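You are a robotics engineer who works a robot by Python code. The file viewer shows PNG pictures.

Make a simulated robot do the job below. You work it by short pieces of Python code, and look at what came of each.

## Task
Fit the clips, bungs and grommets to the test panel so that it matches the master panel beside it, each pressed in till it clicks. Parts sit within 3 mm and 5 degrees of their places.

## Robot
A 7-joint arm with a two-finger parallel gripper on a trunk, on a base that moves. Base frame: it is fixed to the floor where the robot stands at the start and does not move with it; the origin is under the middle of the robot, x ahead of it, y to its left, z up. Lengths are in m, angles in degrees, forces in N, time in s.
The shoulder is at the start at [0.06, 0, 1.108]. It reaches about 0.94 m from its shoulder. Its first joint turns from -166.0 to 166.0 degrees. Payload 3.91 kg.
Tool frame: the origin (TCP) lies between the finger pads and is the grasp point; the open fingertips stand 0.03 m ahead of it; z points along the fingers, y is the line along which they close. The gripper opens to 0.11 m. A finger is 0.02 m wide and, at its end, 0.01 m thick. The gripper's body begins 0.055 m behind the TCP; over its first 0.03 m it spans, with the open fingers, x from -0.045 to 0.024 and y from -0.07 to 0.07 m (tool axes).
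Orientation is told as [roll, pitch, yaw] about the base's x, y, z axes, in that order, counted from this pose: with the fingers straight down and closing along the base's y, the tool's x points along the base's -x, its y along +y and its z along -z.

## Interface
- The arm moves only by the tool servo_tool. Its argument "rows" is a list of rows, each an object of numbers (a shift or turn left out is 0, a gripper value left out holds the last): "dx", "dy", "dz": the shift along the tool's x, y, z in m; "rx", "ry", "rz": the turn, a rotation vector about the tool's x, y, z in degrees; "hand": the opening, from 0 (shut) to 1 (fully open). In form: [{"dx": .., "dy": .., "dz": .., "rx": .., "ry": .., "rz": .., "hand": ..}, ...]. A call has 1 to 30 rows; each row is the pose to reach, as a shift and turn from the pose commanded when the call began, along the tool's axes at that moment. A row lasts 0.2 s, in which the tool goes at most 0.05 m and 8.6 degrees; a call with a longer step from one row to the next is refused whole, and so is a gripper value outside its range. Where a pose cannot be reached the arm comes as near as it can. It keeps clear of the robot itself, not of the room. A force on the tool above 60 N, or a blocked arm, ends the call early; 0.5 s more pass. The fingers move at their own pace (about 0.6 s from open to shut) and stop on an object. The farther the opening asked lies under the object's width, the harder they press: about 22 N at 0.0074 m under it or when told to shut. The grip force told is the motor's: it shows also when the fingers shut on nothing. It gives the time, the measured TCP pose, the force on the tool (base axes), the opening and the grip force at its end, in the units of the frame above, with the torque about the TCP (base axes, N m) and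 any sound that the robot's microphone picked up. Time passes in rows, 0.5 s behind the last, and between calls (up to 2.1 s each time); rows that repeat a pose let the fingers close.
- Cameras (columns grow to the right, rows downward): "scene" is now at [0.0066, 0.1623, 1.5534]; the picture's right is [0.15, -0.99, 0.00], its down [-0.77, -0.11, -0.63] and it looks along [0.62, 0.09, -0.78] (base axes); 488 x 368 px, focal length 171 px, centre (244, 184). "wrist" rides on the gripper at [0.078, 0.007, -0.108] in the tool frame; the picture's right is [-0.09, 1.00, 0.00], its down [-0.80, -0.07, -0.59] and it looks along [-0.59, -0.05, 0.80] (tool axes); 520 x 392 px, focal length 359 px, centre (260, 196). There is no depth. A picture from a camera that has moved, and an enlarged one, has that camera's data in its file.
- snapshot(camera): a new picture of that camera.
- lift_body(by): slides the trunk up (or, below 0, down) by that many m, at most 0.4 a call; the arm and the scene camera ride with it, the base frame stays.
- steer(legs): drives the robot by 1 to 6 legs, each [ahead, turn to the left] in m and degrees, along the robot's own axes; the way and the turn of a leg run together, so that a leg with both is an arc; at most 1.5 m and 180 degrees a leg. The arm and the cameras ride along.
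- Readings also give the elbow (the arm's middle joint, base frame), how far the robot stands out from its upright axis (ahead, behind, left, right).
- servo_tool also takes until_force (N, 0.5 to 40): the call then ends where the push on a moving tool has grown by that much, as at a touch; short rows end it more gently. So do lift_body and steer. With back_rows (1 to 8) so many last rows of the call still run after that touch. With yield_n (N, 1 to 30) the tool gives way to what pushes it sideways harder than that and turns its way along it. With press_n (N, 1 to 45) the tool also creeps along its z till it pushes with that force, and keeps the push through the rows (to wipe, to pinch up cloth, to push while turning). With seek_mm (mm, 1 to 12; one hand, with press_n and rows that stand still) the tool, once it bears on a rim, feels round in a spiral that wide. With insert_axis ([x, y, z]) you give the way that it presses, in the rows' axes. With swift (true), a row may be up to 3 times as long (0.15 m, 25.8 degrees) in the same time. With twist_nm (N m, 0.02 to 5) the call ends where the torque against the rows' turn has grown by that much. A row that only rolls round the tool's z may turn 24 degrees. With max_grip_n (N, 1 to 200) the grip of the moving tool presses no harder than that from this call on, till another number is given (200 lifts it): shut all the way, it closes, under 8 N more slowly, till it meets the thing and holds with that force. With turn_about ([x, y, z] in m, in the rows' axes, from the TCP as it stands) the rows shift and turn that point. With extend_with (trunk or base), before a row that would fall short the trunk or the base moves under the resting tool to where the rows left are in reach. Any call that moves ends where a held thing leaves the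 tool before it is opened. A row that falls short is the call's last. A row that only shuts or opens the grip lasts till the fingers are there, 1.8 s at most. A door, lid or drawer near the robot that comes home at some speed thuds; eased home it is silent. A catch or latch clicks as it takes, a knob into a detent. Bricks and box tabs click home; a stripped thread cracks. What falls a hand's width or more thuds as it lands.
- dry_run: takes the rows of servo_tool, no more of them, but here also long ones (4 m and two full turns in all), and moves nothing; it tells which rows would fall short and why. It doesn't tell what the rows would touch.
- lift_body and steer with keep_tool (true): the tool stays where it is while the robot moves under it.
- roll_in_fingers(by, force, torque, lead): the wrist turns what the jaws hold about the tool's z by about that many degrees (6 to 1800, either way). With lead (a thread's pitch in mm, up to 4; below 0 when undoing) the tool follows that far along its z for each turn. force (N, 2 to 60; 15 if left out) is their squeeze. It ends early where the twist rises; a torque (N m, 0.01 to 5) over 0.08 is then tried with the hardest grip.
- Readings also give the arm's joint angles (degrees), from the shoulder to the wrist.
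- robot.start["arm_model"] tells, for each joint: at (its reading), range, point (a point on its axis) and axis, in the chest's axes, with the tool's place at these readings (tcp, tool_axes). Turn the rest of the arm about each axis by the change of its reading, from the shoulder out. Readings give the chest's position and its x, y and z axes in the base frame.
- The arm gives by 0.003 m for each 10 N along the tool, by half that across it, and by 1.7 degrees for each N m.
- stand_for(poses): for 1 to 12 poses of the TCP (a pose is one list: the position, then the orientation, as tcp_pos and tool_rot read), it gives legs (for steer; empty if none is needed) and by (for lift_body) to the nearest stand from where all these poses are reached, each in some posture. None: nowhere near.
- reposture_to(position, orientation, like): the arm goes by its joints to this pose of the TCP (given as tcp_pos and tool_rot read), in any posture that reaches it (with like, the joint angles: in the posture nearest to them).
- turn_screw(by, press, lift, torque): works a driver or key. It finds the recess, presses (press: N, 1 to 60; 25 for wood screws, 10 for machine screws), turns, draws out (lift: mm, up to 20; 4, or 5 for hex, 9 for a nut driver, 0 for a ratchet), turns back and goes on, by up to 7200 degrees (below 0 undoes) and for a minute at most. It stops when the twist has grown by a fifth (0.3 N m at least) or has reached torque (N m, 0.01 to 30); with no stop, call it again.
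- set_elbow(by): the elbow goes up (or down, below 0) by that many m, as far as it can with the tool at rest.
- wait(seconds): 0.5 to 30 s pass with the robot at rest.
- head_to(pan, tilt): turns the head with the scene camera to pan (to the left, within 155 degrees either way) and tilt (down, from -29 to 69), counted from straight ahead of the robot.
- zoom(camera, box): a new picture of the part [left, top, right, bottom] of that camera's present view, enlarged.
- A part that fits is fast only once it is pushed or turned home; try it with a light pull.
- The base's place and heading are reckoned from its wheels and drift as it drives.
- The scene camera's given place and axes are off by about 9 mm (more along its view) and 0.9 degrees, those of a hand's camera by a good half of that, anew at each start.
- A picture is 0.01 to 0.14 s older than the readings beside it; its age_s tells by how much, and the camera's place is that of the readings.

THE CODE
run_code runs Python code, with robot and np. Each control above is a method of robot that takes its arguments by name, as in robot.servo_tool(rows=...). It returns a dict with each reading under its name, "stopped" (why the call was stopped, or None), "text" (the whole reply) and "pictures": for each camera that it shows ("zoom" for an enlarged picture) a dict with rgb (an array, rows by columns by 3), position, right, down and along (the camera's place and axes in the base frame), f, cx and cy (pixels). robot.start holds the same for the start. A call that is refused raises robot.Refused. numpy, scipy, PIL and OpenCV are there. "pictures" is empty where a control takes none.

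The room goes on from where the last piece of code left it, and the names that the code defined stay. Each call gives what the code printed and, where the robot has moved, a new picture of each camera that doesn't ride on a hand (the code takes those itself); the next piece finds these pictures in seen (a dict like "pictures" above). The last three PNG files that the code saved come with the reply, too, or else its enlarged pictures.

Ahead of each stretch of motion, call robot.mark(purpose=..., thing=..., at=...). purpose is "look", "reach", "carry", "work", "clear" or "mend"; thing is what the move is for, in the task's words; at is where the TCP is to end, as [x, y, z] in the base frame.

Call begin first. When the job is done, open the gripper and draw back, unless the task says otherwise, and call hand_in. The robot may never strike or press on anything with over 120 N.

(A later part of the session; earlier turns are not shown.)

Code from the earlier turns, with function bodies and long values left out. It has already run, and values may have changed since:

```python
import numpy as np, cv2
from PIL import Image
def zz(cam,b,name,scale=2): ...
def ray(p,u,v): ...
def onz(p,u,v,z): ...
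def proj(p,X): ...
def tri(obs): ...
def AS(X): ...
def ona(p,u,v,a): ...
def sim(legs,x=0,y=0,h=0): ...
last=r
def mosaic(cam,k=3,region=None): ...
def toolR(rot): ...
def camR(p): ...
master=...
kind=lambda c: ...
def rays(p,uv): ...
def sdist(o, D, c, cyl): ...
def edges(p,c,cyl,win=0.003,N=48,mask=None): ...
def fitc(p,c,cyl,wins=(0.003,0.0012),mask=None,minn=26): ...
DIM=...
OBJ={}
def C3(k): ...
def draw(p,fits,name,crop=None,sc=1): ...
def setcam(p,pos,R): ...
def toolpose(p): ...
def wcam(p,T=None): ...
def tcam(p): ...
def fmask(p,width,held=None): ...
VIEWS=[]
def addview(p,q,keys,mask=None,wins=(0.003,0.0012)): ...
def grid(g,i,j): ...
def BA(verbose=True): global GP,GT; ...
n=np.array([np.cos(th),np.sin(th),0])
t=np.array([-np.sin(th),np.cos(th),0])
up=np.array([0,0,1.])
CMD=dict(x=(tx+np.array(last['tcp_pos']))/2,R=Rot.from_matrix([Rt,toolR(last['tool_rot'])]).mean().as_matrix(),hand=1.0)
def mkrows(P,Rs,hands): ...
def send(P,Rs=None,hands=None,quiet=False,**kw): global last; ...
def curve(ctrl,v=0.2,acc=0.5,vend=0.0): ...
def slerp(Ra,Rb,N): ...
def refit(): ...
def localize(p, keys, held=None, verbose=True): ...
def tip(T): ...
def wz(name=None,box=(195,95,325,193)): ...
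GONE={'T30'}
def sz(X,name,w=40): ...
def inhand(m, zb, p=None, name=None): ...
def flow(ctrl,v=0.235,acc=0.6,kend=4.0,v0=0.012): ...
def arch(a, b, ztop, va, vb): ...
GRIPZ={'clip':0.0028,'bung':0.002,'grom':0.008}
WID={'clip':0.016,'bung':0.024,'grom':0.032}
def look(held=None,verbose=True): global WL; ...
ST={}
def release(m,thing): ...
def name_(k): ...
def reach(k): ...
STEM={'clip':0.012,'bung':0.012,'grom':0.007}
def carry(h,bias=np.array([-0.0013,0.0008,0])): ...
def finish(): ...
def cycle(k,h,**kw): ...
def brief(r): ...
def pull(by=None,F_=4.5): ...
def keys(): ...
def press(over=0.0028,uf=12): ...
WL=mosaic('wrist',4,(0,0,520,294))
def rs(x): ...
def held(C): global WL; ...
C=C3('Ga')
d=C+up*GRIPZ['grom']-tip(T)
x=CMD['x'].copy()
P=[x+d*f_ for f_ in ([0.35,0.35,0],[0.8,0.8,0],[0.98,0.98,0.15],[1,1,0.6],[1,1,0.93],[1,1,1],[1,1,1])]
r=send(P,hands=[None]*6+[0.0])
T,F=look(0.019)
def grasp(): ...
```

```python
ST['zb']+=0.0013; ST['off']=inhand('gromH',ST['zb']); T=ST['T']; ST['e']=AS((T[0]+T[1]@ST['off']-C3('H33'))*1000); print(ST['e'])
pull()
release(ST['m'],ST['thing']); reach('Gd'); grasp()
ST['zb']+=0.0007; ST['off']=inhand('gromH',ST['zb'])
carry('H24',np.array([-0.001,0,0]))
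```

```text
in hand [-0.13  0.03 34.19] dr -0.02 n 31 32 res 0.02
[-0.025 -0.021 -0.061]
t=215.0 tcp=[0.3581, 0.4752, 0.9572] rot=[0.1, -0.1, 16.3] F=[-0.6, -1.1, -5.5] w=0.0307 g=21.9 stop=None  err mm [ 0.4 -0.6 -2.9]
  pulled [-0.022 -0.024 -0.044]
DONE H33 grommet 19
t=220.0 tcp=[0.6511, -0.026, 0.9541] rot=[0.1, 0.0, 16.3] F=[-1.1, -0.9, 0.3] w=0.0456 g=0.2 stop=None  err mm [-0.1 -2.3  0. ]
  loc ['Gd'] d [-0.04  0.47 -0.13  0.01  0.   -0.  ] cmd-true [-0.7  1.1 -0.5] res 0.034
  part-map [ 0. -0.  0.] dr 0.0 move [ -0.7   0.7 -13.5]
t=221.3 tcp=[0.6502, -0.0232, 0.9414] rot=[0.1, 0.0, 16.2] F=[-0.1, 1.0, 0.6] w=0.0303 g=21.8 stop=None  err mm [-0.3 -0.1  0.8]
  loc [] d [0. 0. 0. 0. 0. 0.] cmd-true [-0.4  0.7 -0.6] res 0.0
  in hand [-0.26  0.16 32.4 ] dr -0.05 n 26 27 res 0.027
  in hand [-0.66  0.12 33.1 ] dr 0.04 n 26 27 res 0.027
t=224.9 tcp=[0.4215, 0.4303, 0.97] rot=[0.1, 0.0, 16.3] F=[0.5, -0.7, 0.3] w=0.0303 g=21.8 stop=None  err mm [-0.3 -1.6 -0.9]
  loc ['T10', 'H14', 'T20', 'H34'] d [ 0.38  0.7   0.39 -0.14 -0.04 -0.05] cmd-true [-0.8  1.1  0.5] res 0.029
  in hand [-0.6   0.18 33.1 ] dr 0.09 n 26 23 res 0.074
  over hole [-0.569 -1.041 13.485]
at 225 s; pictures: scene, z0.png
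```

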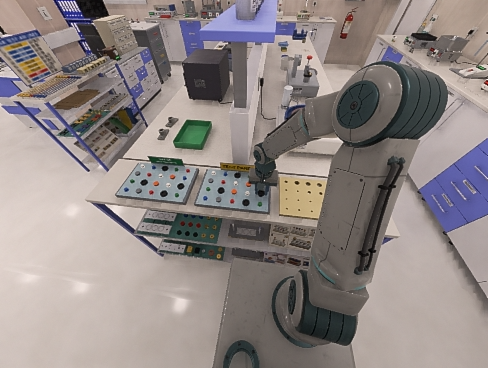

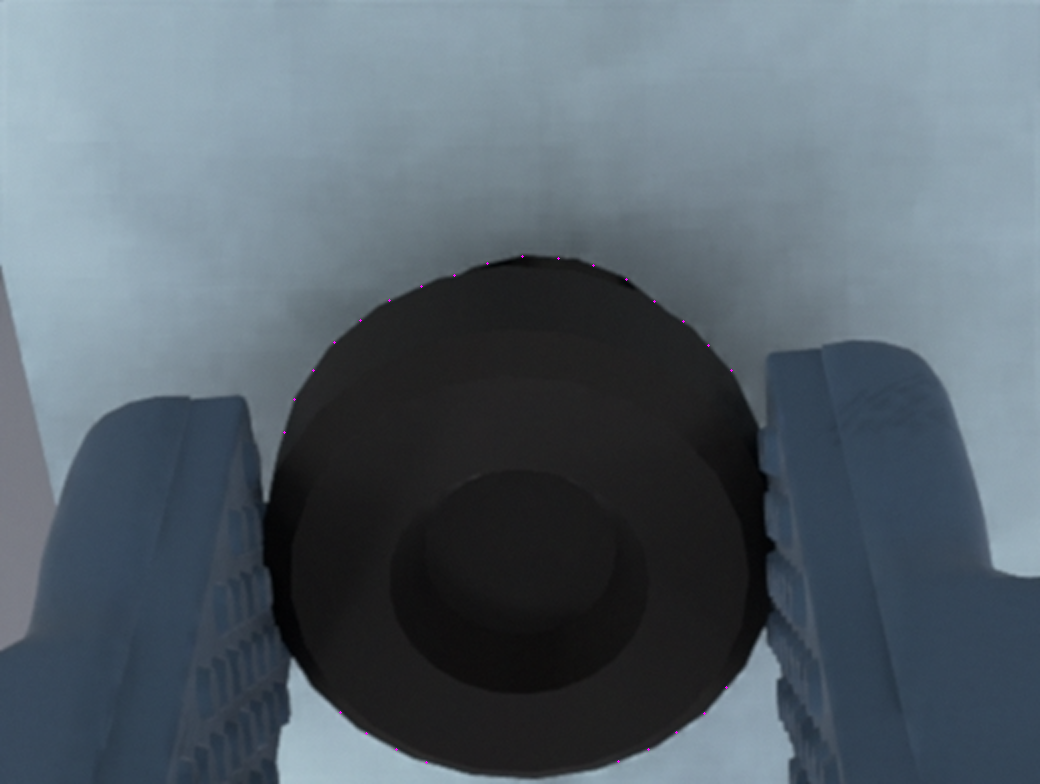

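```python
press(over=0.005,uf=24); pull()
x=CMD['x'].copy(); end=x+up*0.17-t*0.16-n*0.02
robot.mark(purpose='clear',thing='grommet',at=end.round(4).tolist())
P=flow([x,x+up*0.04,x+up*0.10,end],kend=6,v0=0.03)
r=send([x]+list(P),hands=[0.046/0.11]+[None]*3+[1.0]*(len(P)-3))
S3=mosaic('scene',6,(110,150,290,222))
Image.fromarray(S3['rgb'][915:1320,670:1660]).resize((1485,608),Image.BICUBIC).save('z0.png')
WL=mosaic('wrist',4,(0,0,520,294)); Image.fromarray(WL['rgb']).resize((1040,784),Image.LANCZOS).save('z1.png')
q0=VIEWS[0]['q']; q3=setcam(S3,q0['position'],camR(q0))
for i in range(4):
    for j in range(5):
        h=f'H{i}{j}'; m=kind(master[i][j]); f=fitc(q3,C3(h),DIM['gromH' if m=='grom' else m],wins=(0.002,0.001))
        u,v=proj(q3,C3(h)+up*0.01).astype(int)
        print(h,master[i][j],AS((f['c']-C3(h))*1000).round(1),round(f['dr'],2),round(f['rms'],2),S3['rgb'][v,u])
sc=sz(C3('H22')+n*0.02,'z2.png',84)
```

```text
t=226.3 tcp=[0.4237, 0.433, 0.9565] rot=[-0.1, 0.0, 16.2] F=[-1.3, -4.2, 12.5] w=0.0303 g=22.0 stop=None {'heard': 'snap'} err mm [ 1.6 -0.1  4.1]
  loc ['T10', 'H14', 'T20', 'H34'] d [-0.92 -0.5   0.38 -0.08 -0.03 -0.01] cmd-true [-0.7  1.  -4.3] res 0.027
  in hand [-0.68  0.07 33.1 ] dr 0.04 n 26 27 res 0.023
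  seated [ 0.002  0.101 -0.159]
t=226.8 tcp=[0.4238, 0.4329, 0.9566] rot=[-0.2, 0.1, 16.1] F=[-1.9, -2.4, -3.9] w=0.0303 g=21.7 stop=None  err mm [ 1.7 -0.2 -2.3]
  pulled [ 0.013  0.092 -0.194]
DONE H24 grommet 20
t=229.7 tcp=[0.4474, 0.2721, 1.1291] rot=[0.1, 0.0, 16.3] F=[-0.4, 0.1, -0.7] w=0.1093 g=0.0 stop=None  err mm [-0.1 -1.8  0.2]
tile mismatch 1025.2 1024.8000000000002 659.7 899.9
tile mismatch 1023.9 1024.8000000000002 956.2 899.9
tile mismatch 1025.2 1024.8000000000002 659.7 964.1
tile mismatch 1023.9 1024.8000000000002 956.2 964.1
H00 white [2.2 0.7 0. ] -0.05 0.17 [222 209 202]
H01 blue [1.7 0.3 0. ] 0.06 0.06 [ 43  73 140]
H02 grom [1.7 0.1 0. ] -0.06 0.07 [21 19 19]
H03 green [ 1.6 -0.1  0. ] 0.04 0.06 [41 94 41]
H04 red [ 1.6 -0.3  0. ] -0.02 0.06 [177  38  35]
H10 grey [2.2 0.8 0. ] 0.08 0.07 [113 108 110]
H11 red [1.5 0.3 0. ] -0.02 0.06 [181  41  37]
H12 white [2.  0.2 0. ] -0.07 0.12 [221 208 201]
H13 orange [2.  0.1 0. ] -0.06 0.08 [215  93  26]
H14 blue [ 1.5 -0.3  0. ] 0.05 0.08 [ 45  77 150]
H20 green [1.4 0.5 0. ] 0.02 0.06 [ 55 114  58]
H21 grom [1.3 0.3 0. ] -0.07 0.07 [27 24 24]
H22 orange [1.8 0.3 0. ] 0.0 0.07 [218  95  29]
H23 white [ 1.4 -0.1  0. ] 0.15 0.12 [223 210 204]
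H24 grom [ 1.2 -0.2  0. ] -0.07 0.05 [25 23 22]
H30 blue [1.3 0.4 0. ] 0.06 0.05 [ 51  83 158]
H31 grey [1.2 0.4 0. ] 0.06 0.1 [113 108 111]
H32 red [1.2 0.2 0. ] -0.0 0.05 [186  41  37]
H33 grom [ 1.1 -0.1  0. ] -0.06 0.05 [27 25 24]
H34 green [ 1.1 -0.2  0. ] 0.04 0.04 [ 50 112  55]
at 230 s; pictures: scene, z0.png, z1.png, z2.png
```

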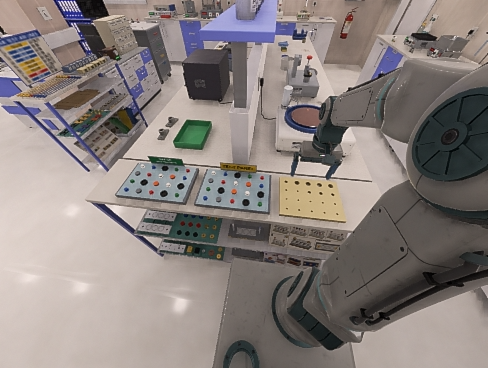

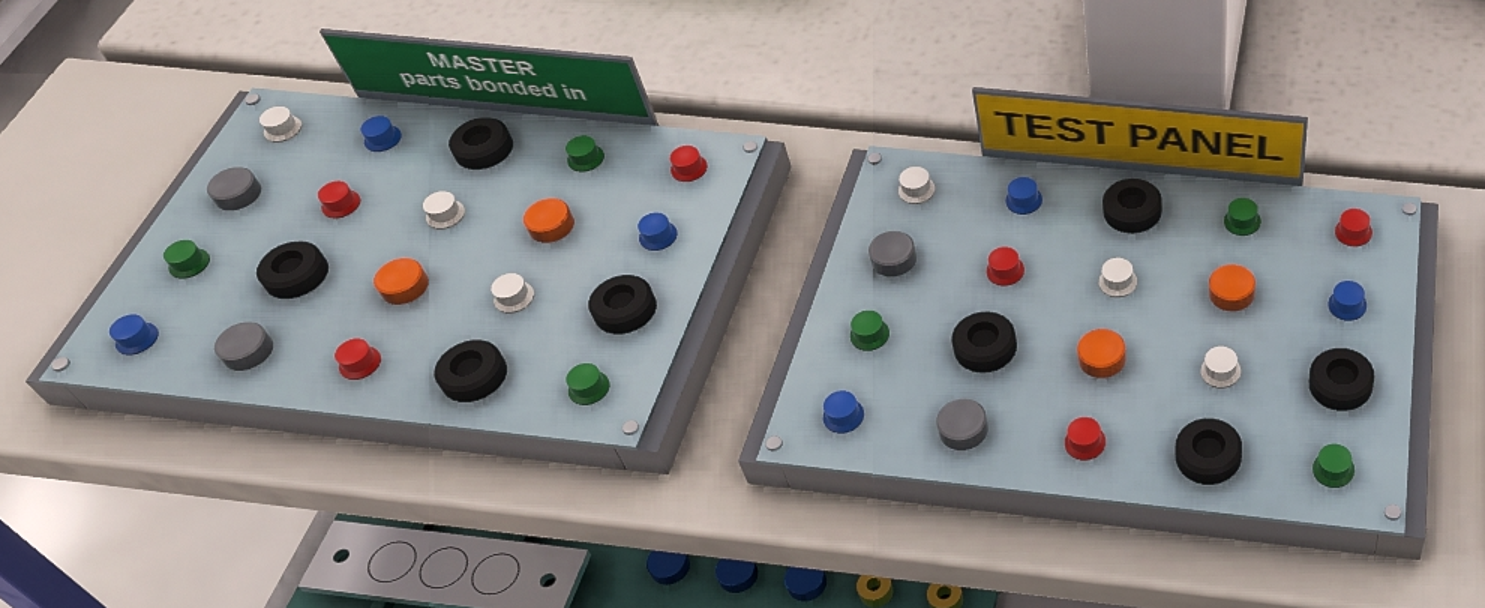

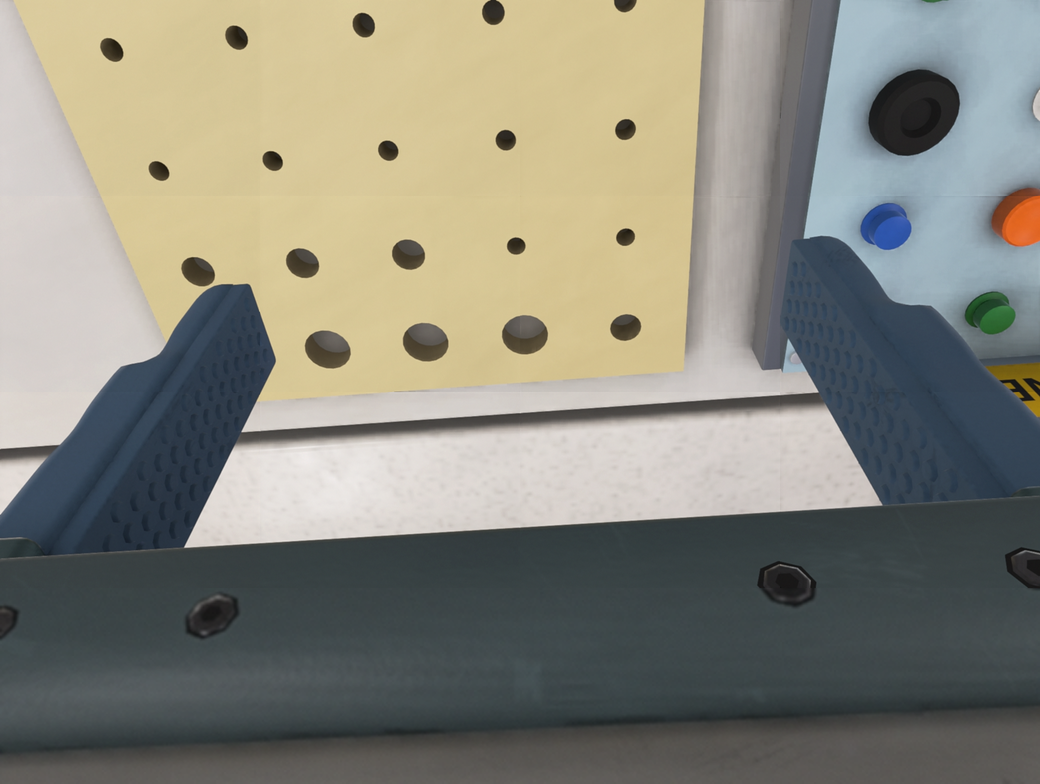

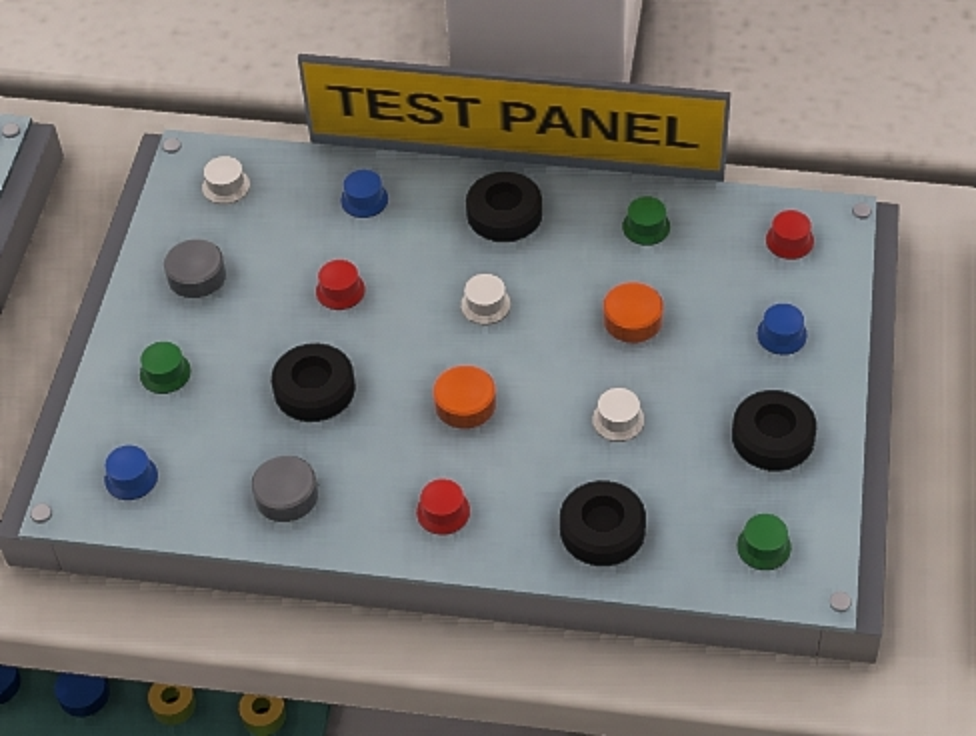

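Request:
hand_in()

```text
Handed in.
```

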